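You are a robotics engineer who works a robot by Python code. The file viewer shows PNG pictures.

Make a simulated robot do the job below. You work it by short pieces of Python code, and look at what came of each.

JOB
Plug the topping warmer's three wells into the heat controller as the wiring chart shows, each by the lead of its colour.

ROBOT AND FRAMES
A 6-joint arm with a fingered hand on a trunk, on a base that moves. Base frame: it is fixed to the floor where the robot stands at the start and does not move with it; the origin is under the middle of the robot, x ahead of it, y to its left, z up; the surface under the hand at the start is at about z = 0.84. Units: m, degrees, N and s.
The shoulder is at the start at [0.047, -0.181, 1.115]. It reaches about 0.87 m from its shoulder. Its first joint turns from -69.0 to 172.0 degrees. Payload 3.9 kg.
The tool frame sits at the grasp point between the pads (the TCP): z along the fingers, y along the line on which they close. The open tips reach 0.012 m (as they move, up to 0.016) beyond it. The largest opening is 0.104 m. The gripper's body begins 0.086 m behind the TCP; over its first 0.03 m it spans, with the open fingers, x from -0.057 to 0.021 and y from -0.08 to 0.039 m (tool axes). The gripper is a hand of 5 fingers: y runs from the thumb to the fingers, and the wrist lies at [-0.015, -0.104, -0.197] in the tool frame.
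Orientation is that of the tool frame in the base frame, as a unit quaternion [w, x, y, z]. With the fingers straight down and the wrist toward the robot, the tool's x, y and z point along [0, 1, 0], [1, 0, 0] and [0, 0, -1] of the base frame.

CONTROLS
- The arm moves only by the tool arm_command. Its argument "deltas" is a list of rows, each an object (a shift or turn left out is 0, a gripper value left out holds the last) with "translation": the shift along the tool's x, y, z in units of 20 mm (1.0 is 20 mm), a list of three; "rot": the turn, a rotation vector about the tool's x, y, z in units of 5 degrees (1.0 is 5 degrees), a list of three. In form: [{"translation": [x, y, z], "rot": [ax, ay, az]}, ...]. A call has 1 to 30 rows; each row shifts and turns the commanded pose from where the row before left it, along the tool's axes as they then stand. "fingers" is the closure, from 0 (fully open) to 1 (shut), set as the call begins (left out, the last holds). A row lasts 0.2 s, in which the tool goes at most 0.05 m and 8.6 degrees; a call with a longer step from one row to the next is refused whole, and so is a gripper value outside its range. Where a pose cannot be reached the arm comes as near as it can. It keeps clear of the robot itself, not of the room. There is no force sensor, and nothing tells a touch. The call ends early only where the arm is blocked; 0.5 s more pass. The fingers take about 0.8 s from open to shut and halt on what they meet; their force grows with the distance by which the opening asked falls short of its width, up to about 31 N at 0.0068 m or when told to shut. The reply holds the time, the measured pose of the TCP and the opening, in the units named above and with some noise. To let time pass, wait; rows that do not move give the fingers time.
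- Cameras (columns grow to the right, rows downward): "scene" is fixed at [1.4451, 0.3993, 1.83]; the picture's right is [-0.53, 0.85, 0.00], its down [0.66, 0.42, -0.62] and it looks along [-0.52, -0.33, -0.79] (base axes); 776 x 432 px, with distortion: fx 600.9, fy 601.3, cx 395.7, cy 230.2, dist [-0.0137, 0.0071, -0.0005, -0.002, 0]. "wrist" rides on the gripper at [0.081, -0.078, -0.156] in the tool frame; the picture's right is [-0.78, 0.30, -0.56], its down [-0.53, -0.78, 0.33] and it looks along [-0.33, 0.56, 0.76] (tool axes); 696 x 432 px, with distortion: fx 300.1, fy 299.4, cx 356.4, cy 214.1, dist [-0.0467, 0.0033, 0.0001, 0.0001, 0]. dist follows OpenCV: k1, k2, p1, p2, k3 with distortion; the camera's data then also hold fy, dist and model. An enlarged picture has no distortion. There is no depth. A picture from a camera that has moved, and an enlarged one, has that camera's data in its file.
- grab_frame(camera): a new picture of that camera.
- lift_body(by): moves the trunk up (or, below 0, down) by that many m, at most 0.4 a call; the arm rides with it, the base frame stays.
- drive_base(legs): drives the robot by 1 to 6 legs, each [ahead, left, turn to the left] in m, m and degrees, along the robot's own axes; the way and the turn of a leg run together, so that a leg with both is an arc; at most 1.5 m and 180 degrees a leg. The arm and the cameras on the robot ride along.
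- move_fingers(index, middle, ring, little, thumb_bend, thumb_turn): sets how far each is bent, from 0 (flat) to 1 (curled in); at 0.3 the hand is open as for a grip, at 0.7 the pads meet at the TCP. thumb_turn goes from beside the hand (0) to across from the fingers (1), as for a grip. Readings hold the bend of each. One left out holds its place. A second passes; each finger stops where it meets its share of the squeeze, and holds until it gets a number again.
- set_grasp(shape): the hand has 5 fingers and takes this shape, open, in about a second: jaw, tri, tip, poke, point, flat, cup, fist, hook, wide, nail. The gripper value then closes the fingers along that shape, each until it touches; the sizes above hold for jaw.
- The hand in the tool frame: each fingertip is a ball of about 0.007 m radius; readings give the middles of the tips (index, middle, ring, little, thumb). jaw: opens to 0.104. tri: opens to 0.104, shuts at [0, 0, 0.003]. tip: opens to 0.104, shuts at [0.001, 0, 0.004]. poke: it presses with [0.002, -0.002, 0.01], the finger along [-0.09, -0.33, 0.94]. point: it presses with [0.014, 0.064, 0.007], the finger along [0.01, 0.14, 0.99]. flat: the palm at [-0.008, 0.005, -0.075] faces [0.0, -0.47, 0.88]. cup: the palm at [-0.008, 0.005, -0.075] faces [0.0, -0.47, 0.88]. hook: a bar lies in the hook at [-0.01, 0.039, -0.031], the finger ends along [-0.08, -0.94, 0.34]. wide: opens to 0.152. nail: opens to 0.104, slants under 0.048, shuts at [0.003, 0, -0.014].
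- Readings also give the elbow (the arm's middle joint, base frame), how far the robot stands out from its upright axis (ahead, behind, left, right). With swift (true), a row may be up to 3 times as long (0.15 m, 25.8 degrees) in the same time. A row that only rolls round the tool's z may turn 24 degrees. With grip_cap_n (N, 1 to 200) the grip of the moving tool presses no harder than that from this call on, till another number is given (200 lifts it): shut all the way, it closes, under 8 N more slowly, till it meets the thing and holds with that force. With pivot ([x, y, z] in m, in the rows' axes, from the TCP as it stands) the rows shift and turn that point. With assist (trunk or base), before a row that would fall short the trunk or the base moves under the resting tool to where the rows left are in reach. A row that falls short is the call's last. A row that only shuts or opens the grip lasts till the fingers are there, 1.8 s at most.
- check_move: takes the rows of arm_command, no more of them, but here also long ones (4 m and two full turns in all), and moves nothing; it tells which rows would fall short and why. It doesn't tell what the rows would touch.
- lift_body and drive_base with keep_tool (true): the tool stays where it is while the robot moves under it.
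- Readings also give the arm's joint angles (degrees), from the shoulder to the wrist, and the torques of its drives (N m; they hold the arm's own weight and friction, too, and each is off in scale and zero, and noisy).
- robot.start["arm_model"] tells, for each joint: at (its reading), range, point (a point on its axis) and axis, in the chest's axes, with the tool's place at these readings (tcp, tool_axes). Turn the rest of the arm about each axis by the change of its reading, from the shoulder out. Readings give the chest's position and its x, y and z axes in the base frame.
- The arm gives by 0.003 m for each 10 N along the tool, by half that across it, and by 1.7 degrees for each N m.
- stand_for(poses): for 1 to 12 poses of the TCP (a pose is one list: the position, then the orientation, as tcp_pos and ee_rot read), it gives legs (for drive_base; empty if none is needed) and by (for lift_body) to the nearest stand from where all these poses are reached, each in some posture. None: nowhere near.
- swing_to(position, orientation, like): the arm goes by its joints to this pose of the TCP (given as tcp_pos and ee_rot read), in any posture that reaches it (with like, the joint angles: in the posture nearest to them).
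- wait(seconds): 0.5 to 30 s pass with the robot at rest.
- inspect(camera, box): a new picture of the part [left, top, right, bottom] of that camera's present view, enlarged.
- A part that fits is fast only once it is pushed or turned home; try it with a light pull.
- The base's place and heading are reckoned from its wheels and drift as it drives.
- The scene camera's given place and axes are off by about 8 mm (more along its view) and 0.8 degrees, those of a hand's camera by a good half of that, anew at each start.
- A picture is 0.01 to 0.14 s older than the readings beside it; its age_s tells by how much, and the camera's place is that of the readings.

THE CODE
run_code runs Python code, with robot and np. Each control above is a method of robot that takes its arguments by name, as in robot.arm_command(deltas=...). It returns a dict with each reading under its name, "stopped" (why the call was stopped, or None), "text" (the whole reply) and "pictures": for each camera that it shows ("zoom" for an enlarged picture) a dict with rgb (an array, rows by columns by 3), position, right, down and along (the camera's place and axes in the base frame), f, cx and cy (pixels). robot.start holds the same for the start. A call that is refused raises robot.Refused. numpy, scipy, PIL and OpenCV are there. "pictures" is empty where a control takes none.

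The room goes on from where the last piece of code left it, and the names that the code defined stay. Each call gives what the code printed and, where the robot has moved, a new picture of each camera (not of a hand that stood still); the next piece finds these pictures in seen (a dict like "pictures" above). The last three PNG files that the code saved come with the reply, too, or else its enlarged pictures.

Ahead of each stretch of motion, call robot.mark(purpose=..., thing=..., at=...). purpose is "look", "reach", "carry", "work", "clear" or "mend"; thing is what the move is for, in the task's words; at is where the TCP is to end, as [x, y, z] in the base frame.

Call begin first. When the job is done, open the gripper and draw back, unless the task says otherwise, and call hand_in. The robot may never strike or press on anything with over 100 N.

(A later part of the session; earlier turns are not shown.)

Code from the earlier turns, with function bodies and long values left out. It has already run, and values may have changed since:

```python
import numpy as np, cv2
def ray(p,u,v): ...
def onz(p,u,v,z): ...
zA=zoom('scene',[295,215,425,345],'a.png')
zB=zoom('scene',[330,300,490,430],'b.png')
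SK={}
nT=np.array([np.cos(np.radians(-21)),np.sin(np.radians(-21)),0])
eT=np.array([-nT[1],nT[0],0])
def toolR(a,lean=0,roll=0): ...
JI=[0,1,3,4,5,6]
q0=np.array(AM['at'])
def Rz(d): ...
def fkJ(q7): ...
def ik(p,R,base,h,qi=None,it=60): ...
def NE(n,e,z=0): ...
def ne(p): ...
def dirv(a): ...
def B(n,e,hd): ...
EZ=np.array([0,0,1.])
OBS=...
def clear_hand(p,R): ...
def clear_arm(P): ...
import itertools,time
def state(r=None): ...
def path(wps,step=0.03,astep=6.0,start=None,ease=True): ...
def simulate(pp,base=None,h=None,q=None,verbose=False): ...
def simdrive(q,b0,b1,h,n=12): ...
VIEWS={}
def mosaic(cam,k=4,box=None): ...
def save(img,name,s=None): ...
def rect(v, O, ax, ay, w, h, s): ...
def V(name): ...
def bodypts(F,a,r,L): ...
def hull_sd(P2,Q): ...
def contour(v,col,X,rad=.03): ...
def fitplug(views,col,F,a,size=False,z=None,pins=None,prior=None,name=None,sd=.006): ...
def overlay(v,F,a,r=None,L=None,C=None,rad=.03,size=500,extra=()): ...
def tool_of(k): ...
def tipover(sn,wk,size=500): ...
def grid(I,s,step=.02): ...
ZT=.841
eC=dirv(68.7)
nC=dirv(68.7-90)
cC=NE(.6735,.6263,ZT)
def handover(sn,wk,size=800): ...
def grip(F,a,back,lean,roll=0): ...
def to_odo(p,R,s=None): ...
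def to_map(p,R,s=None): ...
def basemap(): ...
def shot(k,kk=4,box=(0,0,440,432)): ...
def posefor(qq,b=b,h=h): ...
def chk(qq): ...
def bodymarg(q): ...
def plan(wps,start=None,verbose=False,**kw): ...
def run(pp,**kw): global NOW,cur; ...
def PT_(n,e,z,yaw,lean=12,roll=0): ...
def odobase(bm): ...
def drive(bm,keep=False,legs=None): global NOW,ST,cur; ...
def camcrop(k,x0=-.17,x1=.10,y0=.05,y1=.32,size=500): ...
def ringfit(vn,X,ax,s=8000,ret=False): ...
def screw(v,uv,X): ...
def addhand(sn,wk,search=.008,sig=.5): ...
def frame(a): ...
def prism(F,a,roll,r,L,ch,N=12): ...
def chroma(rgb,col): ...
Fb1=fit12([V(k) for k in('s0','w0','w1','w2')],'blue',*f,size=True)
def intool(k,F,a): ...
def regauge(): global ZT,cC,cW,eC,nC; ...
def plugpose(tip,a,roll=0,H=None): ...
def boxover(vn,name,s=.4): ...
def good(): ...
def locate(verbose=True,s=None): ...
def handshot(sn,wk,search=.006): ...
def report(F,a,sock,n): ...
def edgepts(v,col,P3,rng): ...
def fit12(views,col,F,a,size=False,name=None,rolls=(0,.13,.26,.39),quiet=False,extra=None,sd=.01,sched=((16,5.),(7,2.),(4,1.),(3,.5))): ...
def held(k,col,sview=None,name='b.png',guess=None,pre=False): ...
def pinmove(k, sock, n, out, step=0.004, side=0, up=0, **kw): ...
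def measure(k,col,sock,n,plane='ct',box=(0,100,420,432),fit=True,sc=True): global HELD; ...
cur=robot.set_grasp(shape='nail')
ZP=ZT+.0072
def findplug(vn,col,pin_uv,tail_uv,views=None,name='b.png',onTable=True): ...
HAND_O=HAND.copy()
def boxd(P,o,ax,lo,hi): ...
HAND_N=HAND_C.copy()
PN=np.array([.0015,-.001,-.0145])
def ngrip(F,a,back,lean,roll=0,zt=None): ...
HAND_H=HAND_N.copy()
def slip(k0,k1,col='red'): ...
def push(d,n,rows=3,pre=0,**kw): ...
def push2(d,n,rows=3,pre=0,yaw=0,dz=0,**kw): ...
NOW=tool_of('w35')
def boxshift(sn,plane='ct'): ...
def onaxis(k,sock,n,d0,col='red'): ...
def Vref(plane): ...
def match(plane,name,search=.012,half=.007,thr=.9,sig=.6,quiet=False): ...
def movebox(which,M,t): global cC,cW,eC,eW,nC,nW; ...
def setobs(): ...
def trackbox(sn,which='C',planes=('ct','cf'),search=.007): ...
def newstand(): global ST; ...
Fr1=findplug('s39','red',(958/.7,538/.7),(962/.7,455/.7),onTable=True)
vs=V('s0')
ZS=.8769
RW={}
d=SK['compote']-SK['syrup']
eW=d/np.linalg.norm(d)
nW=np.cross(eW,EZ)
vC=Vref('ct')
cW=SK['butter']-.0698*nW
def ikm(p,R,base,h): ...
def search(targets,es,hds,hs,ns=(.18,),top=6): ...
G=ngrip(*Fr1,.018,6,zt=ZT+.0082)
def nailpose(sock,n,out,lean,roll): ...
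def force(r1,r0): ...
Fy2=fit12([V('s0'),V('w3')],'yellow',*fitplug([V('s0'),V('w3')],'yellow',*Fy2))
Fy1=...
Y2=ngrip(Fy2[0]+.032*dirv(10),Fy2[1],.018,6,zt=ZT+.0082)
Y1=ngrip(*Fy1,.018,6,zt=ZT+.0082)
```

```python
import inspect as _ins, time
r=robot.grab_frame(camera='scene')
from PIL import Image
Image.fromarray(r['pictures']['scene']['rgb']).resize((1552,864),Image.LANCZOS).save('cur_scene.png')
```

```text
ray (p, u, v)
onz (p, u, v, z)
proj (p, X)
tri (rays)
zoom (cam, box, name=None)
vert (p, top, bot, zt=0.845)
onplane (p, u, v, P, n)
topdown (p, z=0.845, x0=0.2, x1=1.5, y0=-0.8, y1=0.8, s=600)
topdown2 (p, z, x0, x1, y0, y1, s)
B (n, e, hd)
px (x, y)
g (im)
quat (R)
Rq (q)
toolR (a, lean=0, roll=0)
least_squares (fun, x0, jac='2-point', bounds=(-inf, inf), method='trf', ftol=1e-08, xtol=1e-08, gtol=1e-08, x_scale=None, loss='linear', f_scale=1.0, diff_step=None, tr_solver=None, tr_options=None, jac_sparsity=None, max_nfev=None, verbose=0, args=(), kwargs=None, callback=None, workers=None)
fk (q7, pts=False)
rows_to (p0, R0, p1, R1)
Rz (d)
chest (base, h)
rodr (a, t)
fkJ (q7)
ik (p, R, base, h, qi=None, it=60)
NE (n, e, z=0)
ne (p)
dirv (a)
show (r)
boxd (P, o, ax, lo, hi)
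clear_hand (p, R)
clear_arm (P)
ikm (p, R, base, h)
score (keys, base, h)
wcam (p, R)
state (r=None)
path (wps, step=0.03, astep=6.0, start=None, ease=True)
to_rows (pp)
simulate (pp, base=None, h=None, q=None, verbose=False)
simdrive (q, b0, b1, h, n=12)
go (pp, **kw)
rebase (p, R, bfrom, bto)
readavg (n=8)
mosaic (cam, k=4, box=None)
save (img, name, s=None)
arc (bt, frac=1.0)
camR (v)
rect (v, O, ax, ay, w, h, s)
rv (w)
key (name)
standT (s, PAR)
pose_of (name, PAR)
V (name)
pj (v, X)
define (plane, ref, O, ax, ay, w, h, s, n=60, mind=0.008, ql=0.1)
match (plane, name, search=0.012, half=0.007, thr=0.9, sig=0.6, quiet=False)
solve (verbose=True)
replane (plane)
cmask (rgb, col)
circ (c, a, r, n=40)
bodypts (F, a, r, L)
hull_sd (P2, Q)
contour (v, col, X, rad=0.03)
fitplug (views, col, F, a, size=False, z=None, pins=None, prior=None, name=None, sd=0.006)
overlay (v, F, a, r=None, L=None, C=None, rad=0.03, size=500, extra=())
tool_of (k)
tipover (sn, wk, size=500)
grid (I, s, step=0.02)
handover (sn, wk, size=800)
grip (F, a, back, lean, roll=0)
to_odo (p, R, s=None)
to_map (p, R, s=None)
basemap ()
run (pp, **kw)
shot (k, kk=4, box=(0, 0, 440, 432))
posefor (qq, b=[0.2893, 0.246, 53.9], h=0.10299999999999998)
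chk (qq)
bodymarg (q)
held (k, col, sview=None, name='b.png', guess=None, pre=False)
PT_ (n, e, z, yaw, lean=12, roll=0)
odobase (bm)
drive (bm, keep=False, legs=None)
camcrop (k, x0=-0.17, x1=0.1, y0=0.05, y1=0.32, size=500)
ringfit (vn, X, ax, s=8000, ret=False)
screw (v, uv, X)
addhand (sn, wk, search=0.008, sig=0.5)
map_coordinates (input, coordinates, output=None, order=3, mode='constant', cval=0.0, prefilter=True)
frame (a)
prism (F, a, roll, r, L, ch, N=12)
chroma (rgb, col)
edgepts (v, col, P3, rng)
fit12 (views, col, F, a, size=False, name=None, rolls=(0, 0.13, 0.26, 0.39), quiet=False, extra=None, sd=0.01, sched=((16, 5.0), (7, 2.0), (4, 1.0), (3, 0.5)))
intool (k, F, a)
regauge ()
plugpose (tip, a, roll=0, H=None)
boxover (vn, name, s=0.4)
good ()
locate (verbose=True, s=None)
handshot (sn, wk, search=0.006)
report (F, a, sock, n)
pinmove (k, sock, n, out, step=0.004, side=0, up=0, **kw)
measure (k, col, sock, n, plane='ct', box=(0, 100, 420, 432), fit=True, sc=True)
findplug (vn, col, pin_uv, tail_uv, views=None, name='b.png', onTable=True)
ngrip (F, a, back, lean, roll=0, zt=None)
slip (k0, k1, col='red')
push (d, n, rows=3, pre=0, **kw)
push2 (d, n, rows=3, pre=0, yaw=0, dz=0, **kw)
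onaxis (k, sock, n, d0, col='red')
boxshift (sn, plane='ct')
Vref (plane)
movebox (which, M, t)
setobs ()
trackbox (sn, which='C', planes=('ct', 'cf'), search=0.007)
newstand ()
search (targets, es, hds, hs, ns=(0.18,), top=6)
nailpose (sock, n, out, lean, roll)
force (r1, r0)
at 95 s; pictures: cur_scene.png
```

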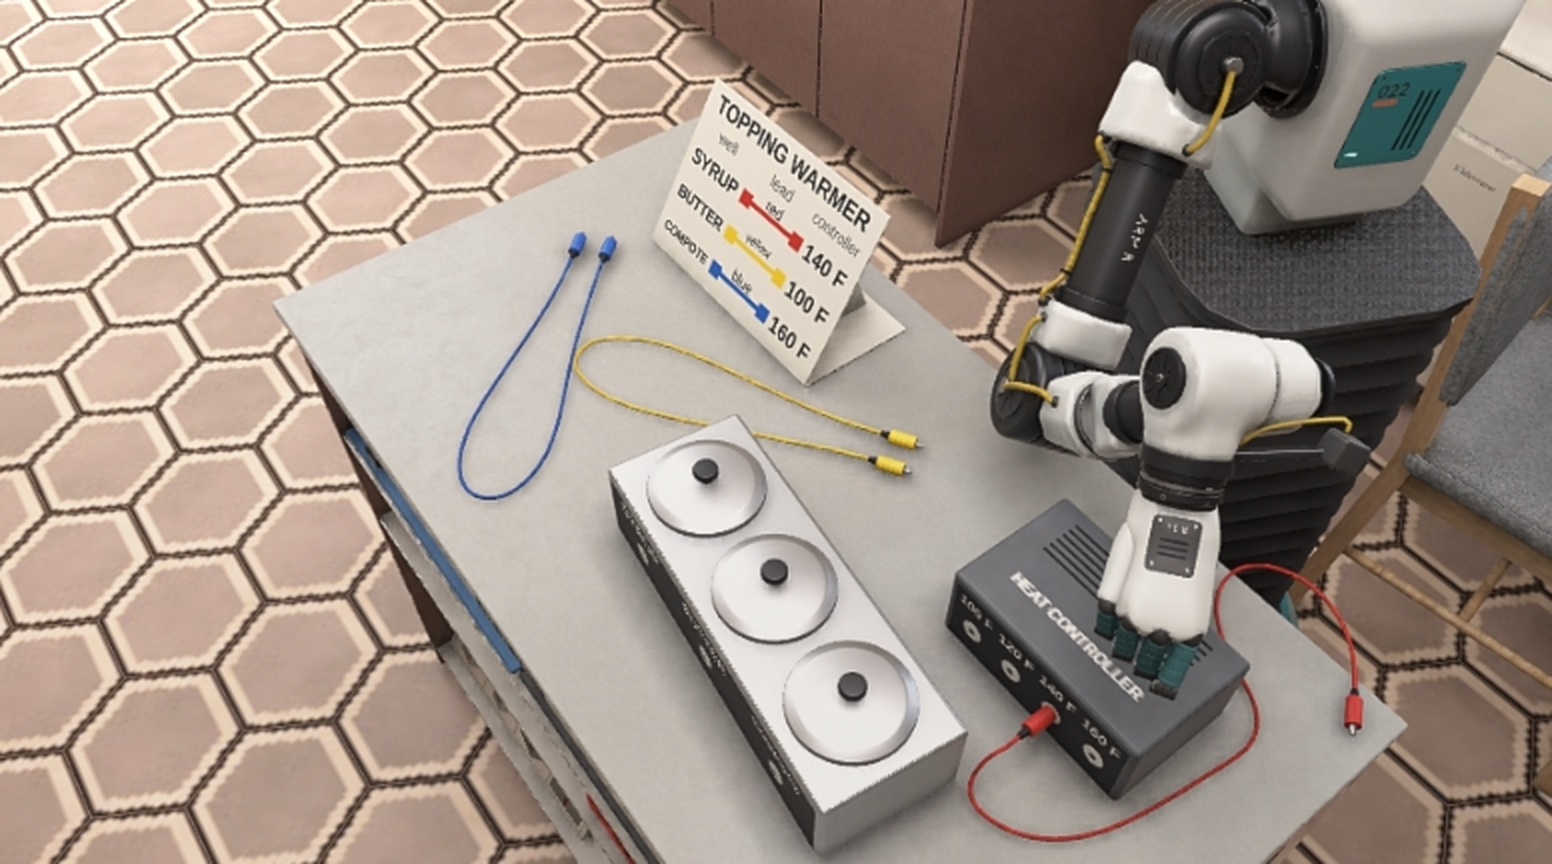

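```python
np.set_printoptions(precision=4,suppress=True,linewidth=160)
print(np.hstack([HAND_H,HAND_N,HAND_O]))
import copy
def withctrl(dn,deg):
    # controller turned by deg about the point that keeps 100 F's shift = dn
    M=Rz(deg);s=SK['100'];t=s-M@s-dn*nC
    c=M@cC+t;return M,t,c
O0=copy.deepcopy(OBS)
HAND=HAND_H
for dn,deg in((0,0),(.012,-4.5),(.018,-7),(.024,-9)):
    M,t,c=withctrl(dn,deg);OBS['ctrl']=(c,[M@nC,M@eC,EZ],[-.07,-.11,0],[.07,.11,.095]);s=M@SK['100']+t;n=M@nC
    print('shift',dn,deg,'centre moves',np.round(np.linalg.norm(c-cC),4))
    for lean in(0,5,10):
        print('  lean',lean,[clear_hand(*nailpose(s,n,o,lean,0))[0] for o in(.018+.0094+.008,.018+.003,.0405,.028)])
OBS.update(O0)
```

```text
[[ 0.008  0.04  -0.04   0.009  0.007  0.052 -0.043  0.009  0.007  0.042 -0.037  0.009]
 [ 0.005  0.026 -0.022  0.008  0.004  0.04  -0.022  0.008  0.004  0.051 -0.013  0.008]
 [ 0.01   0.032 -0.062  0.01   0.009  0.038 -0.062  0.01   0.008  0.029 -0.058  0.01 ]
 [ 0.011  0.022 -0.08   0.012  0.011  0.022 -0.08   0.012  0.011  0.022 -0.08   0.012]
 [-0.012  0.036 -0.035  0.009 -0.012  0.036 -0.035  0.009 -0.012  0.036 -0.035  0.009]
 [-0.01   0.006 -0.028  0.008 -0.01   0.006 -0.028  0.008 -0.01   0.006 -0.028  0.008]
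 [-0.029  0.032 -0.04   0.009 -0.029  0.032 -0.04   0.009 -0.029  0.032 -0.04   0.009]
 [-0.027  0.003 -0.036  0.008 -0.027  0.003 -0.036  0.008 -0.027  0.003 -0.036  0.008]
 [-0.044  0.026 -0.05   0.008 -0.044  0.026 -0.05   0.008 -0.044  0.026 -0.05   0.008]
 [-0.04   0.    -0.045  0.007 -0.04   0.    -0.045  0.007 -0.04   0.    -0.045  0.007]
 [-0.047  0.012 -0.083  0.01  -0.047  0.012 -0.083  0.01  -0.047  0.012 -0.083  0.01 ]
 [ 0.003 -0.033 -0.02   0.01   0.002 -0.047 -0.023  0.01   0.002 -0.055 -0.02   0.01 ]
 [ 0.003 -0.039 -0.045  0.012  0.003 -0.048 -0.047  0.012  0.003 -0.049 -0.045  0.012]
 [ 0.002 -0.039 -0.07   0.016  0.002 -0.042 -0.07   0.016  0.002 -0.042 -0.07   0.016]
 [-0.035 -0.015 -0.108  0.02  -0.035 -0.015 -0.108  0.02  -0.035 -0.015 -0.108  0.02 ]
 [ 0.    -0.015 -0.108  0.022  0.    -0.015 -0.108  0.022  0.    -0.015 -0.108  0.022]
 [-0.016 -0.052 -0.13   0.034 -0.016 -0.052 -0.13   0.034 -0.016 -0.052 -0.13   0.034]
 [-0.015 -0.078 -0.163  0.04  -0.015 -0.078 -0.163  0.04  -0.015 -0.078 -0.163  0.04 ]
 [-0.015 -0.104 -0.197  0.052 -0.015 -0.104 -0.197  0.052 -0.015 -0.104 -0.197  0.052]
 [ 0.083 -0.082 -0.162  0.022  0.083 -0.082 -0.162  0.022  0.083 -0.082 -0.162  0.022]
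 [ 0.05  -0.075 -0.155  0.012  0.05  -0.075 -0.155  0.012  0.05  -0.075 -0.155  0.012]]
shift 0 0 centre moves 0.0
  lean 0 [(-0.0041, 'warmer', 8), (0.003, 'ctrl', 2), (-0.0092, 'warmer', 8), (0.0032, 'warmer', 8)]
  lean 5 [(-0.007, 'warmer', 8), (0.0031, 'warmer', 10), (-0.0121, 'warmer', 8), (0.0003, 'warmer', 8)]
  lean 10 [(-0.0096, 'warmer', 8), (-0.0039, 'warmer', 10), (-0.0146, 'warmer', 8), (-0.0044, 'warmer', 10)]
shift 0.012 -4.5 centre moves 0.0079
  lean 0 [(0.0052, 'warmer', 8), (0.003, 'ctrl', 2), (0.0001, 'warmer', 8), (0.0095, 'ctrl', 3)]
  lean 5 [(0.0013, 'warmer', 10), (0.0072, 'ctrl', 2), (-0.0029, 'warmer', 8), (0.0054, 'warmer', 10)]
  lean 10 [(-0.0044, 'warmer', 10), (0.004, 'warmer', 10), (-0.0054, 'warmer', 8), (-0.0019, 'warmer', 10)]
shift 0.018 -7 centre moves 0.0116
  lean 0 [(0.0099, 'warmer', 8), (0.003, 'ctrl', 2), (0.0048, 'warmer', 8), (0.0095, 'ctrl', 3)]
  lean 5 [(0.004, 'warmer', 10), (0.0072, 'ctrl', 2), (0.0013, 'warmer', 10), (0.0096, 'warmer', 10)]
  lean 10 [(-0.0033, 'warmer', 10), (0.009, 'warmer', 10), (-0.0044, 'warmer', 10), (0.0025, 'warmer', 10)]
shift 0.024 -9 centre moves 0.0152
  lean 0 [(0.0149, 'warmer', 8), (0.003, 'ctrl', 2), (0.0098, 'warmer', 8), (0.0095, 'ctrl', 3)]
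  lean 5 [(0.0081, 'warmer', 10), (0.0072, 'ctrl', 2), (0.0043, 'warmer', 10), (0.0142, 'ctrl', 2)]
  lean 10 [(0.0008, 'warmer', 10), (0.0105, 'ctrl', 0), (-0.003, 'warmer', 10), (0.0076, 'warmer', 10)]
at 95 s; pictures: none, as the robot has not moved
```

```python
VIEWS['s40']=mosaic('scene',3)
def top(vn,n0,n1,e0,e1,z=None,s=1500,name='a.png',step=.05):
    # rows: +n downward, columns: +e to the right
    z=ZP if z is None else z;v=V(vn);I=rect(v,NE((n0+n1)/2,(e0+e1)/2,z),eT,nT,e1-e0,n1-n0,s).copy()
    for e in np.arange(np.ceil(e0/step)*step,e1,step):
        x=int((e-e0)*s);I[::5,min(x,I.shape[1]-1)]=(0,255,0);cv2.putText(I,'%.2f'%e,(x+2,12),0,.4,(0,0,0),1)
    for n in np.arange(np.ceil(n0/step)*step,n1,step):
        y=int((n-n0)*s);I[min(y,I.shape[0]-1),::5]=(0,255,0);cv2.putText(I,'%.2f'%n,(2,y-2),0,.4,(0,0,0),1)
    for k in('warmer','ctrl'):
        o,ax,lo,hi=OBS[k];C=np.array([[lo[0],lo[1],0],[lo[0],hi[1],0],[hi[0],hi[1],0],[hi[0],lo[1],0]]);P=np.array([ne(p) for p in o+C@np.array(ax)])
        cv2.polylines(I,[np.stack([(P[:,1]-e0)*s,(P[:,0]-n0)*s],1).astype(np.int32)],True,(255,0,255),1)
    save(I,name);return I
top('s40',.42,1.12,-.32,.92,z=ZT+.002,s=1200);
```

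```text
at 95 s; pictures: a.png
```

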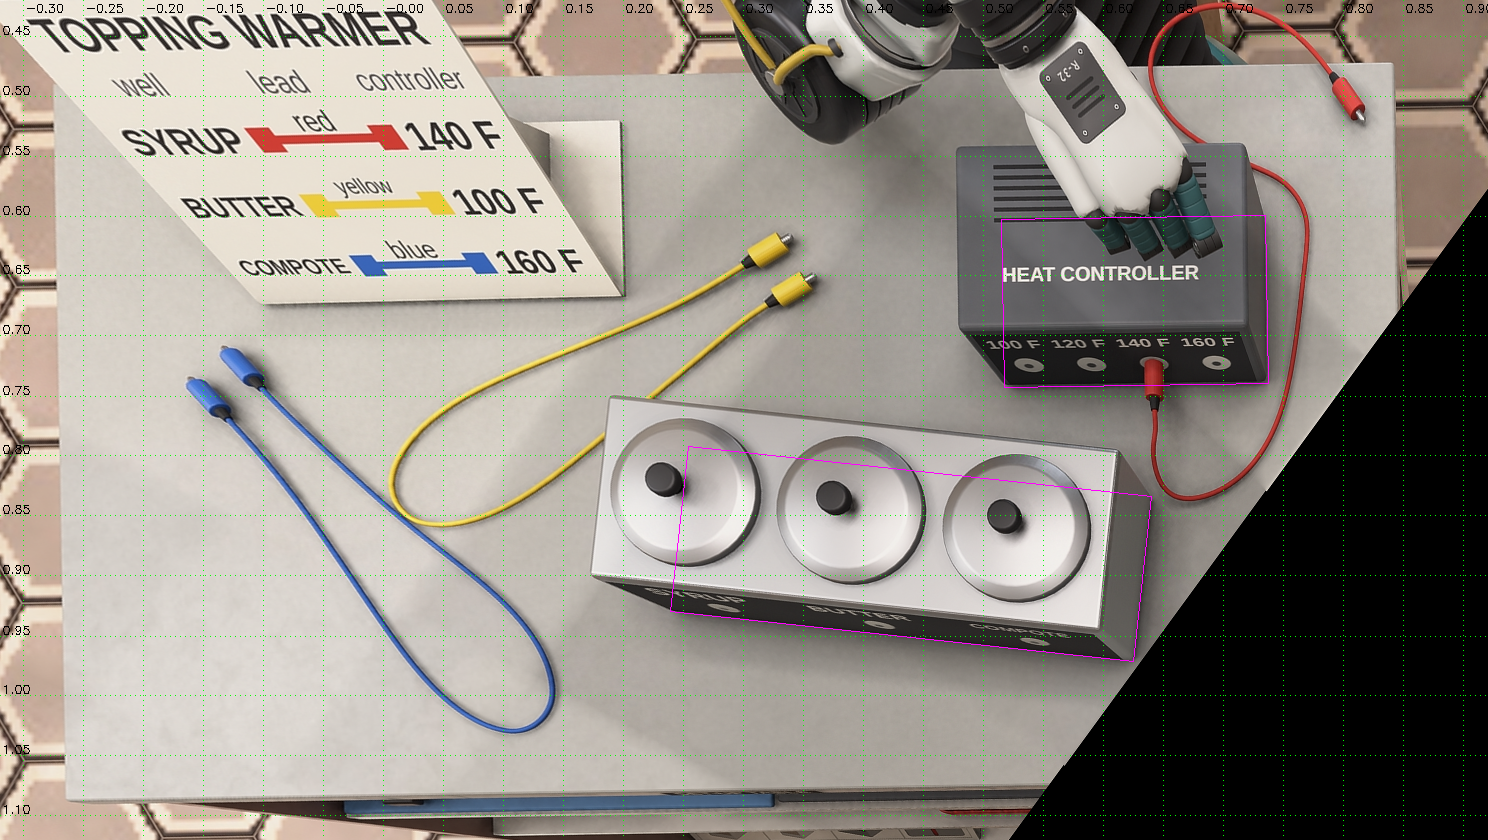

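```python
import itertools
print(ne(Fy1),ne(Fy2))
ay=dirv(100)
M,t,c=withctrl(.025,-9);s100=M@SK['100']+t;n100=M@nC
OBS['ctrl']=(c,[M@nC,M@eC,EZ],[-.07,-.11,0],[.07,.11,.095])
Tins=[nailpose(s100,n100,.036,4,0),nailpose(s100,n100,.022,4,0)]
Tins.append((Tins[0][0]+[0,0,.12],Tins[0][1]))
Tp2=[ngrip(Fy2+.03*dirv(10),ay,.018,4,zt=ZT+.0082)]
Tp1=[ngrip(Fy1+.03*dirv(40),ay,.018,4,zt=ZT+.0082)]
t0=time.time()
print('all');search(Tins+Tp2+Tp1,(.3,.35,.4,.45),(-10,0,10,20,30),(.06,.1,.14,.18),ns=(.04,.08,.12,.16),top=8)
print(time.time()-t0)
OBS.update(O0)
```

```text
Traceback (most recent call last):
  File "code92", line 2, in <module>
    print(ne(Fy1),ne(Fy2))
          ~~^^^^^
  File "code7", line 27, in ne
    def ne(p): return np.array([np.dot(p,nT),np.dot(p,eT),p[2]])
                                                          ~^^^
IndexError: tuple index out of range
at 95 s; pictures: none, as the robot has not moved
```

```python
print(Fy1,Fy2,Fb1,Fr1)
Y1,Y2=Fy1[0],Fy2[0];ay=dirv(100)
M,t,c=withctrl(.025,-9);s100=M@SK['100']+t;n100=M@nC
OBS['ctrl']=(c,[M@nC,M@eC,EZ],[-.07,-.11,0],[.07,.11,.095])
Tins=[nailpose(s100,n100,.036,4,0),nailpose(s100,n100,.022,4,0)]
Tins.append((Tins[0][0]+[0,0,.12],Tins[0][1]))
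Tp2=[ngrip(Y2+.03*dirv(10),ay,.018,4,zt=ZT+.0082)]
Tp1=[ngrip(Y1+.03*dirv(40),ay,.018,4,zt=ZT+.0082)]
t0=time.time()
print('all');search(Tins+Tp2+Tp1,(.3,.35,.4,.45),(-10,0,10,20,30),(.06,.1,.14,.18),ns=(.04,.08,.12,.16),top=8)
print(time.time()-t0)
OBS.update(O0)
```

```text
(array([0.7032, 0.0894, 0.8446]), array([-0.1721,  0.9851,  0.0054])) (array([0.7402, 0.0958, 0.8444]), array([-0.1745,  0.9846,  0.0076])) (array([ 0.6414, -0.4061,  0.845 ]), array([-0.9317, -0.363 ,  0.0098])) (array([0.7741, 0.573 , 0.8447]), array([0.9715, 0.2367, 0.0123]))
all
(9.0, 0.12, 0.45, -10, 0.1, [([63, -9, 37, 30, -84, -61], (0.085, 'warmer')), ([58, -10, 47, 28, -88, -59], (0.09, 'warmer')), ([67, -10, 52, 30, -99, -52], (0.156, 'sign')), ([24, 5, 98, 20, -85, -15], (0.027, 'sign')), ([16, 6, 109, 20, -87, -13], (0.018, 'sign'))])
(9.0, 0.12, 0.35, 0, 0.06, [([63, -9, 49, 27, -87, -49], (0.085, 'warmer')), ([59, -10, 56, 26, -90, -48], (0.09, 'warmer')), ([71, -9, 56, 28, -100, -42], (0.104, 'sign')), ([25, 1, 107, 10, -91, -5], (0.021, 'sign')), ([18, 0, 117, 9, -94, -5], (0.018, 'sign'))])
(8.5, 0.08, 0.4, 0, 0.06, [([70, -2, 36, 32, -84, -56], (0.085, 'warmer')), ([65, -3, 46, 31, -88, -53], (0.09, 'warmer')), ([76, -2, 45, 33, -97, -48], (0.134, 'sign')), ([27, 13, 102, 22, -87, -3], (0.019, 'sign')), ([20, 14, 112, 22, -90, 0], (0.017, 'sign'))])
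(8.0, 0.16, 0.4, 0, 0.18, [([47, -5, 47, 30, -78, -58], (0.085, 'warmer')), ([43, -6, 54, 28, -80, -57], (0.09, 'warmer')), ([49, -6, 66, 29, -95, -48], (0.131, 'sign')), ([7, 7, 100, 16, -71, -8], (0.019, 'sign')), ([-1, 7, 108, 15, -72, -7], (0.016, 'sign'))])
(8.0, 0.16, 0.4, 0, 0.14, [([46, -6, 57, 29, -85, -54], (0.085, 'warmer')), ([43, -7, 63, 28, -87, -53], (0.09, 'warmer')), ([52, -6, 70, 29, -101, -45], (0.122, 'sign')), ([9, 8, 106, 17, -78, -5], (0.018, 'sign')), ([1, 8, 115, 16, -79, -4], (0.016, 'sign'))])
(8.0, 0.16, 0.4, 0, 0.1, [([47, -6, 67, 28, -93, -50], (0.085, 'warmer')), ([45, -7, 72, 27, -94, -49], (0.088, 'table')), ([55, -7, 76, 29, -107, -41], (0.118, 'sign')), ([11, 9, 113, 17, -85, -3], (0.018, 'sign')), ([4, 9, 122, 17, -86, -1], (0.016, 'sign'))])
(8.0, 0.12, 0.4, 0, 0.14, [([60, -3, 32, 32, -75, -61], (0.085, 'warmer')), ([54, -4, 43, 31, -80, -57], (0.09, 'warmer')), ([60, -4, 53, 31, -94, -49], (0.138, 'sign')), ([15, 9, 97, 19, -76, -7], (0.019, 'sign')), ([7, 10, 107, 18, -77, -5], (0.016, 'sign'))])
(8.0, 0.12, 0.4, 0, 0.1, [([57, -4, 50, 31, -86, -54], (0.085, 'warmer')), ([53, -5, 56, 30, -88, -52], (0.09, 'warmer')), ([63, -4, 61, 31, -100, -45], (0.124, 'sign')), ([18, 11, 105, 19, -83, -4], (0.019, 'sign')), ([10, 11, 114, 19, -85, -2], (0.016, 'sign'))])
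20.295987129211426
at 95 s; pictures: none, as the robot has not moved
```

```python
vs=V('s40');full=VIEWS['s40']['full']
for nm,uv,z in(('leg foot',(645,305),0),('seat corner',(703,235),.46),('post top',(767,90),.88),('seat near',(776,290),.46)):
    o,d=ray(full,*uv);X=o+d*(z-o[2])/d[2];print(nm,ne(X))
save(VIEWS['s40']['rgb'][:1100,1700:],'a.png')
HAND=HAND_H
def pushpose(d,yaw,lean=10,e=.55,z=.912):
    s=SK['100']+eC*(e-ne(SK['100'])[1]);s[2]=z
    R=toolR(dirv(yaw),lean,0);return s-d*dirv(165)*-1-R@PN,R
Tpush=[pushpose(-.02,157),pushpose(.022,151)]
for T in Tpush:print(ne(T[0]),clear_hand(*T))
for b in((.177,.418,43.9),(.14,.38,0),(.14,.38,4),(.13,.38,2),(.15,.39,2),(.12,.36,2)):
    print(b)
    for T in [NOW]+Tpush+Tins+Tp2+Tp1:
        r_=ikm(*T,B(*b),.10)
        print('   ',None if r_ is None else (np.round(r_[0][JI]),round(r_[2]),round(bodymarg(r_[0]),1),clear_arm(r_[3])))
```

```text
leg foot [-0.1656  0.5364  0.    ]
seat corner [-0.1457  0.5755  0.46  ]
post top [-0.2504  0.491   0.88  ]
seat near [-0.1444  0.8104  0.46  ]
[0.762  0.5531 0.8975] [(0.007, 'warmer', 8), (0.0083, 'ctrl', 11)]
[0.7203 0.5488 0.8975] [(-0.0205, 'ctrl', 1), (0.0431, 'warmer', 8)]
(0.177, 0.418, 43.9)
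    (array([  26.,   28.,  122.,   15., -109.,   37.]), 6, np.float64(42.8), (0.038, 'ctrl'))
    None
    None
    None
    None
    None
    None
    None
(0.14, 0.38, 0)
    (array([ 56., -34.,  62., -20., -81.,   4.]), -11, np.float64(-18.9), (0.176, 'ctrl'))
    (array([ 68.,  -5.,  34.,  35., -89., -57.]), 18, np.float64(9.9), (0.091, 'knobs'))
    (array([ 51.,  -8.,  66.,  31., -98., -44.]), 15, np.float64(7.4), (0.115, 'sign'))
    (array([ 53.,  -7.,  56.,  28., -87., -51.]), 16, np.float64(8.2), (0.085, 'warmer'))
    (array([ 50.,  -8.,  61.,  27., -90., -50.]), 15, np.float64(7.1), (0.09, 'warmer'))
    (array([  60.,   -7.,   65.,   29., -101.,  -43.]), 14, np.float64(7.7), (0.114, 'sign'))
    (array([ 16.,   6., 108.,  15., -85.,  -5.]), 29, np.float64(20.8), (0.019, 'sign'))
    (array([  9.,   5., 117.,  14., -87.,  -4.]), 27, np.float64(20.0), (0.018, 'sign'))
(0.14, 0.38, 4)
    (array([ 55., -30.,  67., -19., -84.,   5.]), -7, np.float64(-15.4), (0.168, 'ctrl'))
    (array([ 62.,  -1.,  46.,  36., -93., -53.]), 22, np.float64(14.1), (0.091, 'knobs'))
    (array([ 49.,  -3.,  71.,  33., -99., -41.]), 16, np.float64(12.0), (0.103, 'table'))
    (array([ 50.,  -2.,  62.,  30., -89., -49.]), 21, np.float64(12.6), (0.085, 'warmer'))
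    (array([ 47.,  -3.,  67.,  29., -91., -47.]), 20, np.float64(11.5), (0.09, 'warmer'))
    (array([  58.,   -3.,   71.,   31., -103.,  -40.]), 12, np.float64(12.4), (0.106, 'sign'))
    (array([ 12.,  13., 111.,  18., -83.,   1.]), 32, np.float64(27.6), (0.014, 'sign'))
    (array([  5.,  12., 120.,  17., -84.,   3.]), 24, np.float64(27.4), (0.013, 'sign'))
(0.13, 0.38, 2)
    (array([ 57., -31.,  62., -18., -82.,   5.]), -8, np.float64(-15.8), (0.174, 'ctrl'))
    (array([ 70.,  -3.,  31.,  36., -87., -58.]), 20, np.float64(12.5), (0.091, 'knobs'))
    (array([ 52.,  -5.,  65.,  32., -97., -43.]), 18, np.float64(10.3), (0.113, 'sign'))
    (array([ 54.,  -4.,  54.,  30., -87., -51.]), 19, np.float64(10.9), (0.085, 'warmer'))
    (array([ 51.,  -5.,  60.,  29., -89., -50.]), 18, np.float64(9.9), (0.09, 'warmer'))
    (array([  61.,   -4.,   64.,   30., -101.,  -43.]), 14, np.float64(10.6), (0.113, 'sign'))
    (array([ 16.,  10., 107.,  17., -83.,  -2.]), 32, np.float64(24.6), (0.017, 'sign'))
    (array([  9.,   9., 117.,  16., -85.,  -1.]), 27, np.float64(24.3), (0.015, 'sign'))
(0.15, 0.39, 2)
    (array([ 53., -33.,  69., -21., -85.,   3.]), -10, np.float64(-18.2), (0.168, 'ctrl'))
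    (array([ 60.,  -3.,  50.,  36., -95., -52.]), 20, np.float64(12.4), (0.091, 'knobs'))
    (array([  47.,   -5.,   74.,   32., -101.,  -41.]), 14, np.float64(10.1), (0.098, 'table'))
    (array([ 49.,  -4.,  65.,  29., -91., -49.]), 19, np.float64(10.7), (0.085, 'warmer'))
    (array([ 46.,  -5.,  69.,  28., -93., -48.]), 18, np.float64(9.6), (0.09, 'warmer'))
    (array([  56.,   -5.,   73.,   30., -105.,  -40.]), 10, np.float64(10.4), (0.112, 'sign'))
    (array([ 12.,  11., 112.,  18., -84.,  -1.]), 31, np.float64(25.9), (0.016, 'sign'))
    (array([  5.,  11., 121.,  17., -85.,   1.]), 23, np.float64(25.7), (0.015, 'sign'))
(0.12, 0.36, 2)
    (array([ 62., -30.,  53., -16., -77.,   8.]), -7, np.float64(-15.2), (0.182, 'ctrl'))
    None
    (array([ 56.,  -6.,  57.,  31., -93., -45.]), 17, np.float64(9.0), (0.107, 'sign'))
    (array([ 60.,  -5.,  44.,  29., -82., -53.]), 18, np.float64(9.7), (0.085, 'warmer'))
    (array([ 56.,  -6.,  51.,  28., -85., -51.]), 17, np.float64(8.7), (0.09, 'warmer'))
    (array([ 65.,  -6.,  56.,  29., -97., -44.]), 17, np.float64(9.3), (0.112, 'sign'))
    (array([ 19.,   6., 104.,  14., -83.,  -4.]), 29, np.float64(21.0), (0.018, 'sign'))
    (array([ 12.,   5., 113.,  13., -86.,  -3.]), 28, np.float64(20.1), (0.017, 'sign'))
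at 95 s; pictures: a.png
```

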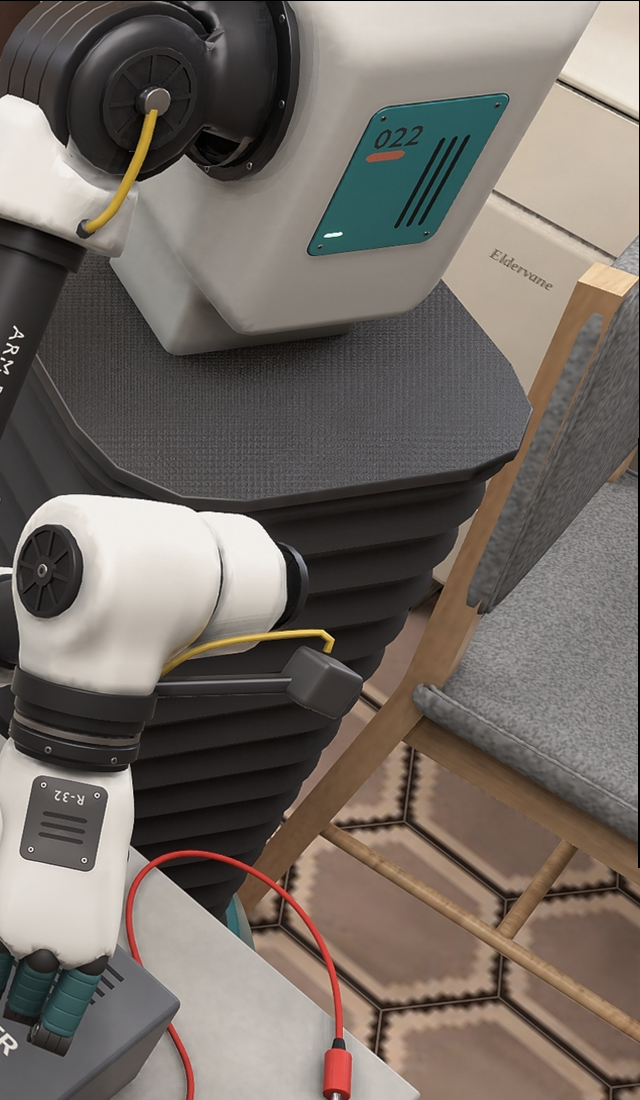

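```python
BN=B(.145,.385,3);b0=basemap();h0=state()[3];print(h0)
def simkeep(T,b0,b1,h,q=None,n=8,verbose=True):
    q=state()[4] if q is None else q;w=[0,999,(9,''),99]
    for t in np.linspace(0,1,n):
        b=np.array(b0)*(1-t)+np.array(b1)*t;q,e,m,P=ik(*T,b,h,q);w=[max(w[0],round(e,4)),min(w[1],round(m)),min(w[2],clear_arm(P)),min(w[3],round(bodymarg(q),1))]
        if verbose:print('   ',np.round(q[JI]),round(e,4),clear_arm(P))
    print('keep',w,np.round(q[JI]));return q
for yaw in(120,130,140):
  for z in(.98,1.0):
    T=PT_(.765,.555,z,yaw,8);print(yaw,z,clear_hand(*T)[0]);q=simulate(path([T],start=NOW),b0);simkeep(T,b0,BN,h0,q,verbose=False)
```

```text
0.10260000000000002
120 0.98 (0.0577, 'ctrl', 11)
rows 6 err,marg,arm,hand,dq [np.float64(0.223), 6, (0.037, 'ctrl', 0), (0.0577, 'ctrl', 11, 6), 35] end q [-11.  93. 133.  77. -47.  46.]
keep [np.float64(0.2252), -32, (0.051, 'sign'), np.float64(2.7)] [-55. 179.  89.  83.  22.  78.]
120 1.0 (0.0777, 'ctrl', 11)
rows 6 err,marg,arm,hand,dq [np.float64(0.1997), 6, (0.037, 'ctrl', 0), (0.0777, 'ctrl', 11, 0), 31] end q [ -7.  93. 132.  77. -51.  48.]
keep [np.float64(0.2117), -31, (0.054, 'sign'), np.float64(3.8)] [-52. 178.  89.  77.  22.  84.]
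130 0.98 (0.058, 'ctrl', 11)
rows 6 err,marg,arm,hand,dq [np.float64(0.1694), 6, (0.037, 'ctrl', 0), (0.058, 'ctrl', 11, 6), 34] end q [  4.  74. 126.  75. -68.  30.]
keep [np.float64(0.1659), -28, (0.082, 'sign'), np.float64(1.4)] [-57. 175.  83.  67.  29.  83.]
130 1.0 (0.0779, 'ctrl', 11)
rows 6 err,marg,arm,hand,dq [np.float64(0.1587), 6, (0.037, 'ctrl', 0), (0.0777, 'ctrl', 11, 0), 38] end q [  9.  74. 126.  76. -73.  32.]
keep [np.float64(0.1558), -28, (0.081, 'sign'), np.float64(2.4)] [-55. 175.  83.  63.  30.  87.]
140 0.98 (0.0586, 'ctrl', 11)
rows 6 err,marg,arm,hand,dq [np.float64(0.1561), 6, (0.037, 'ctrl', 0), (0.0586, 'ctrl', 11, 6), 32] end q [ -7.  91. 124.  85. -45.  22.]
keep [np.float64(0.1548), -61, (0.059, 'sign'), np.float64(-1.3)] [-63. 182.  54. 225. -47. -70.]
140 1.0 (0.0784, 'ctrl', 11)
rows 6 err,marg,arm,hand,dq [np.float64(0.1573), 6, (0.037, 'ctrl', 0), (0.0777, 'ctrl', 11, 0), 23] end q [  1.  81. 124.  81. -58.  22.]
keep [np.float64(0.1568), 10, (-0.011, 'sign'), np.float64(11.2)] [  59.   -4.   70.   28. -101.  -30.]
at 95 s; pictures: none, as the robot has not moved
```

```python
q_now=state()[4];res=[]
for n_,e_,z_,yaw in itertools.product((.70,.74,.78,.82),(.6,.64,.68,.72),(1.0,),(105,115,125,135,145)):
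    T=PT_(n_,e_,z_,yaw,8);q=q_now;ok=True;mm=99
    for t in (0,.25,.5,.75,1):
        b=np.array(b0)*(1-t)+np.array(BN)*t;q,e,m,P=ik(*T,b,h0,q)
        mm=min(mm,m,bodymarg(q)*2,clear_arm(P)[0]*500,(q[3]-10)/2,(128-q[3]))
        if e>1e-3:ok=False;break
    if ok:res.append((round(mm,1),n_,e_,yaw,np.round(q[JI]).tolist()))
for r_ in sorted(res,reverse=True)[:10]:print(r_)
print('no keep:')
for hd in(30,25,20,15):
    bm=B(.16,.40,hd);T=simdrive(q_now,b0,bm,h0);simkeep(T,bm,BN,h0,q_now,verbose=False)
```

```text
(np.float64(10.2), 0.82, 0.64, 125, [76.0, -10.0, 32.0, 18.0, -75.0, -20.0])
(np.float64(2.5), 0.78, 0.68, 135, [77.0, -14.0, 32.0, 20.0, -77.0, -26.0])
(np.float64(2.1), 0.82, 0.64, 105, [68.0, -14.0, 47.0, 1.0, -75.0, 2.0])
(np.float64(1.6), 0.82, 0.68, 115, [85.0, -14.0, 13.0, 11.0, -60.0, -8.0])
(np.float64(-1.1), 0.74, 0.68, 145, [70.0, -16.0, 46.0, 22.0, -88.0, -32.0])
(np.float64(-1.6), 0.78, 0.68, 125, [71.0, -16.0, 43.0, 12.0, -78.0, -15.0])
(np.float64(-2.7), 0.82, 0.68, 105, [76.0, -16.0, 30.0, 1.0, -66.0, 5.0])
(np.float64(-5.0), 0.74, 0.72, 145, [82.0, -17.0, 22.0, 24.0, -75.0, -34.0])
(np.float64(-5.0), 0.74, 0.68, 135, [65.0, -17.0, 54.0, 15.0, -88.0, -23.0])
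(np.float64(-5.9), 0.78, 0.68, 115, [67.0, -18.0, 48.0, 4.0, -78.0, -5.0])
no keep:
drive [(0.035, 'ctrl'), (0.0806, 'ctrl', 11)] end tcp [0.726 0.554 1.003]
keep [np.float64(0.0001), 1, (0.046, 'table'), np.float64(-6.8)] [ 45. -22.  91. -19. -96.   4.]
drive [(0.035, 'ctrl'), (0.0806, 'ctrl', 11)] end tcp [0.737 0.504 1.003]
keep [np.float64(0.0001), 4, (0.046, 'table'), np.float64(-1.1)] [ 43. -16.  96. -17. -99.   7.]
drive [(0.035, 'ctrl'), (0.0806, 'ctrl', 11)] end tcp [0.744 0.454 1.003]
keep [0, 4, (0.045, 'sign'), np.float64(5.2)] [  42.  -10.  101.  -13. -102.   10.]
drive [(0.031, 'sign'), (0.0806, 'ctrl', 11)] end tcp [0.747 0.402 1.003]
keep [0, 4, (0.031, 'sign'), np.float64(12.3)] [  39.   -3.  106.   -9. -105.   14.]
at 95 s; pictures: none, as the robot has not moved
```

```python
res=[]
for n_,e_,z_,yaw in itertools.product((.79,.805,.82,.835),(.6,.62,.64),(1.0,),(120,125,130,135)):
    T=PT_(n_,e_,z_,yaw,8);q=q_now;ok=True;mm=99;qs=[]
    for t in (0,.25,.5,.75,1):
        b=np.array(b0)*(1-t)+np.array(BN)*t;q,e,m,P=ik(*T,b,h0,q);qs.append(np.round(q[JI]).tolist())
        mm=min(mm,m,bodymarg(q)*2,clear_arm(P)[0]*500,(q[3]-10)/2,(128-q[3]))
        if e>1e-3:ok=False;break
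    if ok:res.append((round(mm,1),n_,e_,yaw,qs[0],qs[-1]))
for r_ in sorted(res,reverse=True)[:8]:print(r_)
```

```text
(np.float64(10.2), 0.82, 0.64, 125, [-1.0, 87.0, 107.0, 74.0, -51.0, 33.0], [76.0, -10.0, 32.0, 18.0, -75.0, -20.0])
(np.float64(6.2), 0.835, 0.64, 120, [8.0, 75.0, 105.0, 65.0, -63.0, 33.0], [81.0, -10.0, 22.0, 16.0, -68.0, -17.0])
at 95 s; pictures: none, as the robot has not moved
```

```python
def pushpose(d,yaw,lean=10,e=.55,z=.914):
    s=SK['100']+eC*(e-ne(SK['100'])[1]);s[2]=z
    R=toolR(dirv(yaw),lean,0);return s+d*dirv(165)-R@PN,R
for b in((.15,.40,22),(.14,.39,22),(.14,.39,25),(.135,.385,27),(.14,.39,18)):
    bm=B(*b);print(b);T=simdrive(q_now,b0,bm,h0)
    P0=pushpose(-.019,156);P1=pushpose(.024,150)
    pp=path([(P0[0]+[0,0,.06],P0[1]),P0,P1],start=T,astep=8);simulate(pp,bm,h0,q_now)
    q=q_now;o=[]
    for p_,R_ in pp:q=ik(p_,R_,bm,h0,q)[0];o.append(np.round(q[JI]))
    print(np.min(o,0),np.max(o,0),round(min(bodymarg(np.array([a[0],a[1]])) for a in o)))
```

```text
(0.15, 0.4, 22)
drive [(0.035, 'ctrl'), (0.0806, 'ctrl', 11)] end tcp [0.732 0.474 1.003]
rows 13 err,marg,arm,hand,dq [0, 4, (0.025, 'sign', 5), (-0.0185, 'ctrl', 1, 13), 13] end q [ 29.  28.  98.  57. -94. -21.]
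[  26.   24.   83.   11. -111.  -33.] [ 42.  30. 123.  59. -94.  35.] 39
(0.14, 0.39, 22)
drive [(0.035, 'ctrl'), (0.0806, 'ctrl', 11)] end tcp [0.722 0.464 1.003]
rows 13 err,marg,arm,hand,dq [0, 4, (0.031, 'sign', 5), (-0.0185, 'ctrl', 1, 13), 14] end q [ 31.  26.  94.  55. -95. -23.]
[  26.   24.   78.   11. -111.  -35.] [ 45.  28. 123.  57. -95.  35.] 39
(0.14, 0.39, 25)
drive [(0.035, 'ctrl'), (0.0806, 'ctrl', 11)] end tcp [0.717 0.494 1.003]
rows 13 err,marg,arm,hand,dq [0, 4, (0.011, 'sign', 5), (-0.0185, 'ctrl', 1, 13), 13] end q [ 28.  32.  97.  59. -91. -20.]
[  26.   24.   81.   11. -111.  -33.] [ 42.  34. 123.  61. -91.  35.] 39
(0.135, 0.385, 27)
drive [(0.035, 'ctrl'), (0.0806, 'ctrl', 11)] end tcp [0.708 0.509 1.003]
rows 12 err,marg,arm,hand,dq [np.float64(0.0001), 4, (0.0, 'sign', 5), (-0.0185, 'ctrl', 1, 12), 14] end q [ 26.  35.  97.  61. -89. -19.]
[  26.   24.   81.   11. -111.  -32.] [ 41.  37. 123.  63. -89.  35.] 39
(0.14, 0.39, 18)
drive [(0.035, 'ctrl'), (0.0806, 'ctrl', 11)] end tcp [0.726 0.423 1.003]
rows 14 err,marg,arm,hand,dq [np.float64(0.0001), 4, (0.046, 'sign', 0), (-0.0185, 'ctrl', 1, 14), 14] end q [ 36.  18.  90.  49. -98. -27.]
[  26.   18.   73.   11. -111.  -39.] [ 49.  24. 123.  51. -98.  35.] 33
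at 95 s; pictures: none, as the robot has not moved
```

```python
P0=pushpose(-.019,156);Hov=(P0[0]+[0,0,.05],P0[1])
robot.mark(purpose='reach',thing='heat controller (make room for the hand in front of 100 F)',at=to_odo(*P0)[0].tolist())
drive(B(.14,.39,19))
pp=plan([(NE(.755,.52,.995),toolR(dirv(135),9)),Hov],astep=8)
```

```text
legs [[ -0.046   0.015 -24.612]]
{'stopped': None, 'time_s': 97.1, 'tcp_pos': [0.8381, 0.1477, 1.0008], 'ee_rot': [-0.026, 0.761, 0.647, 0.033], 'opening': 0.0272, 'bend': [0.71, 0.93, 0.95, 0.96, 0.5, 1.0], 'joint angles': [26.4, 24.3, 0.0, 122.6, 11.0, -110.7, 34.9], 'robot x, y, heading': [0.2721, 0.3119, 19.4], 'chest position': [0.2589, 0.3061, 1.221]}
tips [[0.0024, 0.0214, -0.0135], [-0.0095, -0.0034, -0.0474], [-0.0246, -0.0072, -0.0551], [-0.0367, -0.0084, -0.0618], [0.0022, -0.0215, -0.0145]]
[]
base ne [0.14   0.3845 0.    ] 19.11235290472093 tcp ne [0.7309 0.4265 1.    ] reading [0.7285 0.4299 1.    ]
rows 10 err,marg,arm,hand,dq [0, 6, (0.011, 'sign', 5), (0.0308, 'ctrl', 11, 10), 10] end q [  49.   20.   77.   52. -103.  -35.]
check: every row is in reach
at 97 s; pictures: scene, wrist
```

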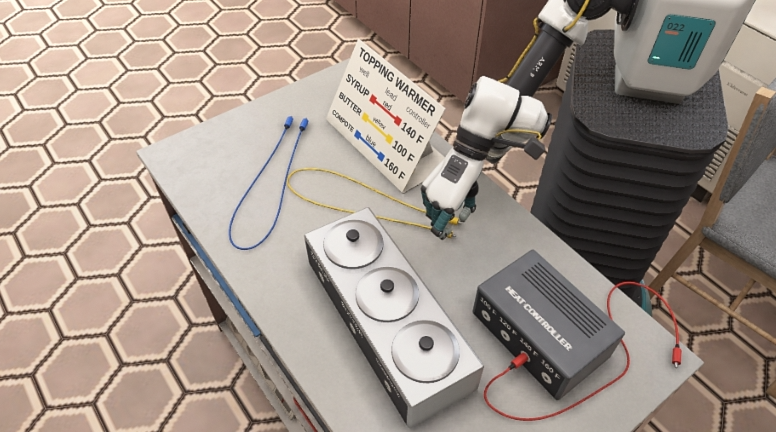

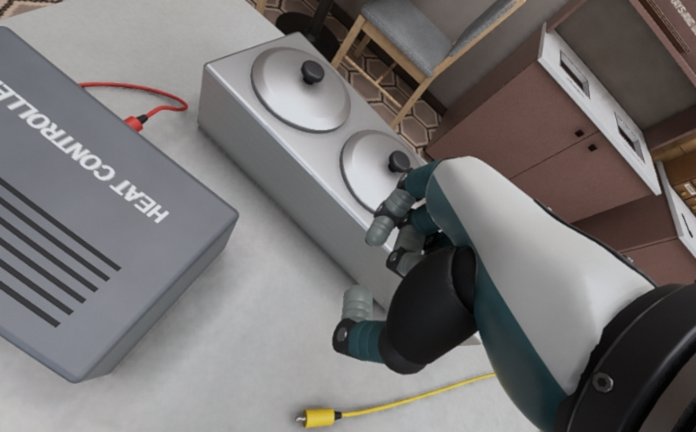

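```python
shot('w41',3,(0,0,696,432));match('ct','w41',search=.012,half=.007,thr=.88);handshot('s41','w41',search=.008);locate()
NOW=tool_of('w41');print(ne(NOW[0]),ne(np.r_[basemap()[:2],0]),basemap()[2])
boxover('w41','a.png',.5)
for mid in((.755,.52,.995,135),(.75,.52,.995,120),(.76,.54,.995,125),(.76,.53,1.0,115)):
    print(mid);pp=path([(NE(*mid[:3]),toolR(dirv(mid[3]),8)),Hov],astep=8,start=NOW);simulate(pp,basemap())
```

```text
ct w41 27 of 30 shift mm [-1.  -0.1]
{'w41': (27, 0.25), 's41': [0.2, 0.1, 0.1, 0.1]} stand [-2.57, -6.5, -0.12, -0.01, 0.01, -0.23] noise [-0.12, 0.09, 0.19, -0.04, 0.01, -0.04]
[0.7311 0.4318 0.9998] [0.1413 0.3839 0.    ] 19.174355827030517
(0.755, 0.52, 0.995, 135)
rows 10 err,marg,arm,hand,dq [np.float64(0.0001), 5, (0.014, 'sign', 5), (0.0308, 'ctrl', 11, 10), 10] end q [  49.   20.   77.   52. -103.  -34.]
(0.75, 0.52, 0.995, 120)
rows 10 err,marg,arm,hand,dq [np.float64(0.0001), 5, (0.041, 'sign', 6), (0.0308, 'ctrl', 11, 10), 9] end q [  49.   20.   77.   52. -103.  -34.]
(0.76, 0.54, 0.995, 125)
rows 10 err,marg,arm,hand,dq [np.float64(0.0001), 5, (0.047, 'sign', 0), (0.0308, 'ctrl', 11, 10), 9] end q [  49.   20.   77.   52. -103.  -34.]
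(0.76, 0.53, 1.0, 115)
rows 10 err,marg,arm,hand,dq [np.float64(0.0001), 5, (0.047, 'sign', 0), (0.0308, 'ctrl', 11, 10), 9] end q [  49.   20.   77.   52. -103.  -34.]
at 97 s; pictures: a.png
```

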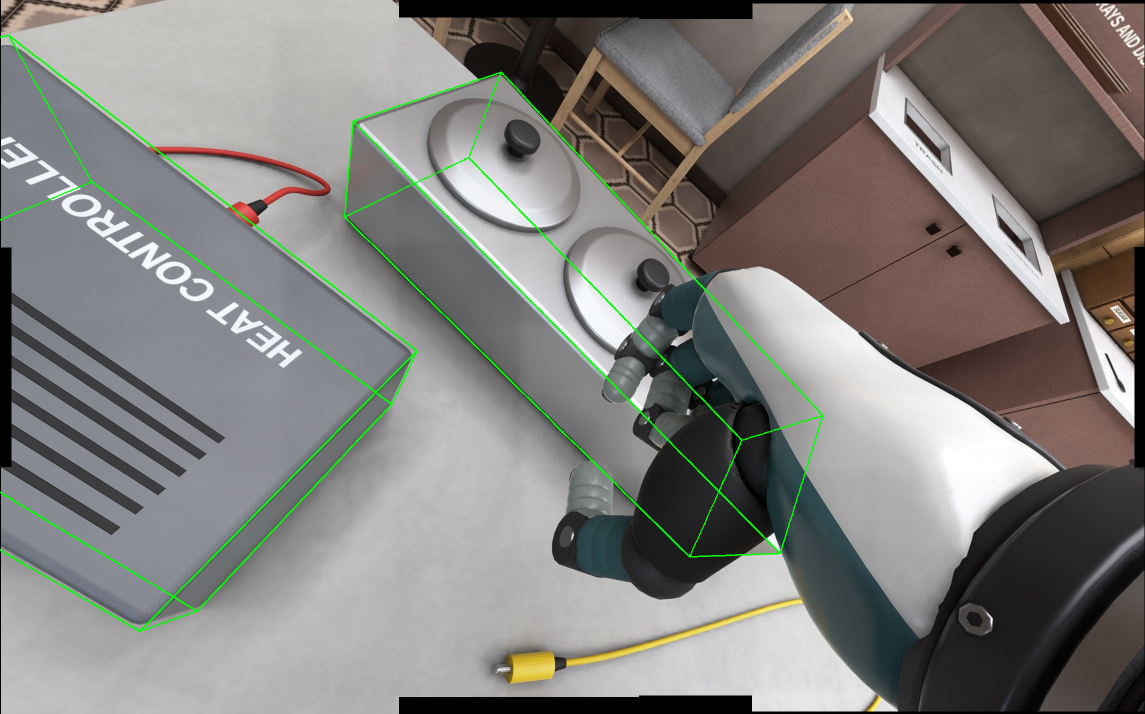

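```python
pp=plan([(NE(.76,.535,.995),toolR(dirv(122),8)),Hov,(P0[0],P0[1],.014)],astep=8)
run(pp,fingers=1.0,grip_cap_n=6);r_free=cur
shot('w42',4,(0,60,440,432));match('ct','w42',search=.004,half=.006,thr=.9);locate();p,R=tool_of('w42');print((p-NOW[0])*1000,clear_hand(p,R));boxover('w42','a.png',.5)
```

```text
rows 14 err,marg,arm,hand,dq [np.float64(0.0001), 5, (0.047, 'sign', 0), (0.0068, 'ctrl', 11, 13), 8] end q [ 45.  19.  74.  51. -98. -39.]
check: every row is in reach
{'stopped': None, 'time_s': 100.4, 'tcp_pos': [0.9114, 0.2503, 0.9012], 'ee_rot': [-0.084, 0.207, 0.974, 0.019], 'opening': 0.0, 'bend': [0.77, 1.0, 1.0, 1.0, 0.5, 1.0], 'joint angles': [44.0, 19.8, 0.0, 76.5, 51.0, -98.1, -37.2], 'robot x, y, heading': [0.2721, 0.3119, 19.4], 'chest position': [0.2597, 0.3051, 1.222]}
tips [[0.0036, 0.0029, -0.0136], [-0.0073, -0.0024, -0.0595], [-0.0246, -0.0049, -0.0655], [-0.0361, -0.0061, -0.0709], [0.0024, -0.0082, -0.0165]]
torques [12.09, 4.32, -0.78, 7.57, -0.24, 0.48, -0.01]
miss mm [-0.0134  0.1649  1.6222] [ 0.0652 -0.1518 -0.2335]
ct w42 32 of 32 shift mm [-0.5 -1.2]
{'w41': (27, 0.26), 'w42': (32, 0.38), 's41': [0.1, 0.1, 0.1, 0.1]} stand [-1.78, -6.75, -0.02, 0.0, 0.02, -0.24] noise [0.77, 0.26, -0.01, 0.06, -0.09, 0.09]
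[ 0.9478 -0.0172  0.7871] [(0.0076, 'ctrl', 11), (0.0083, 'warmer', 8)]
at 100 s; pictures: scene, wrist, a.png
```

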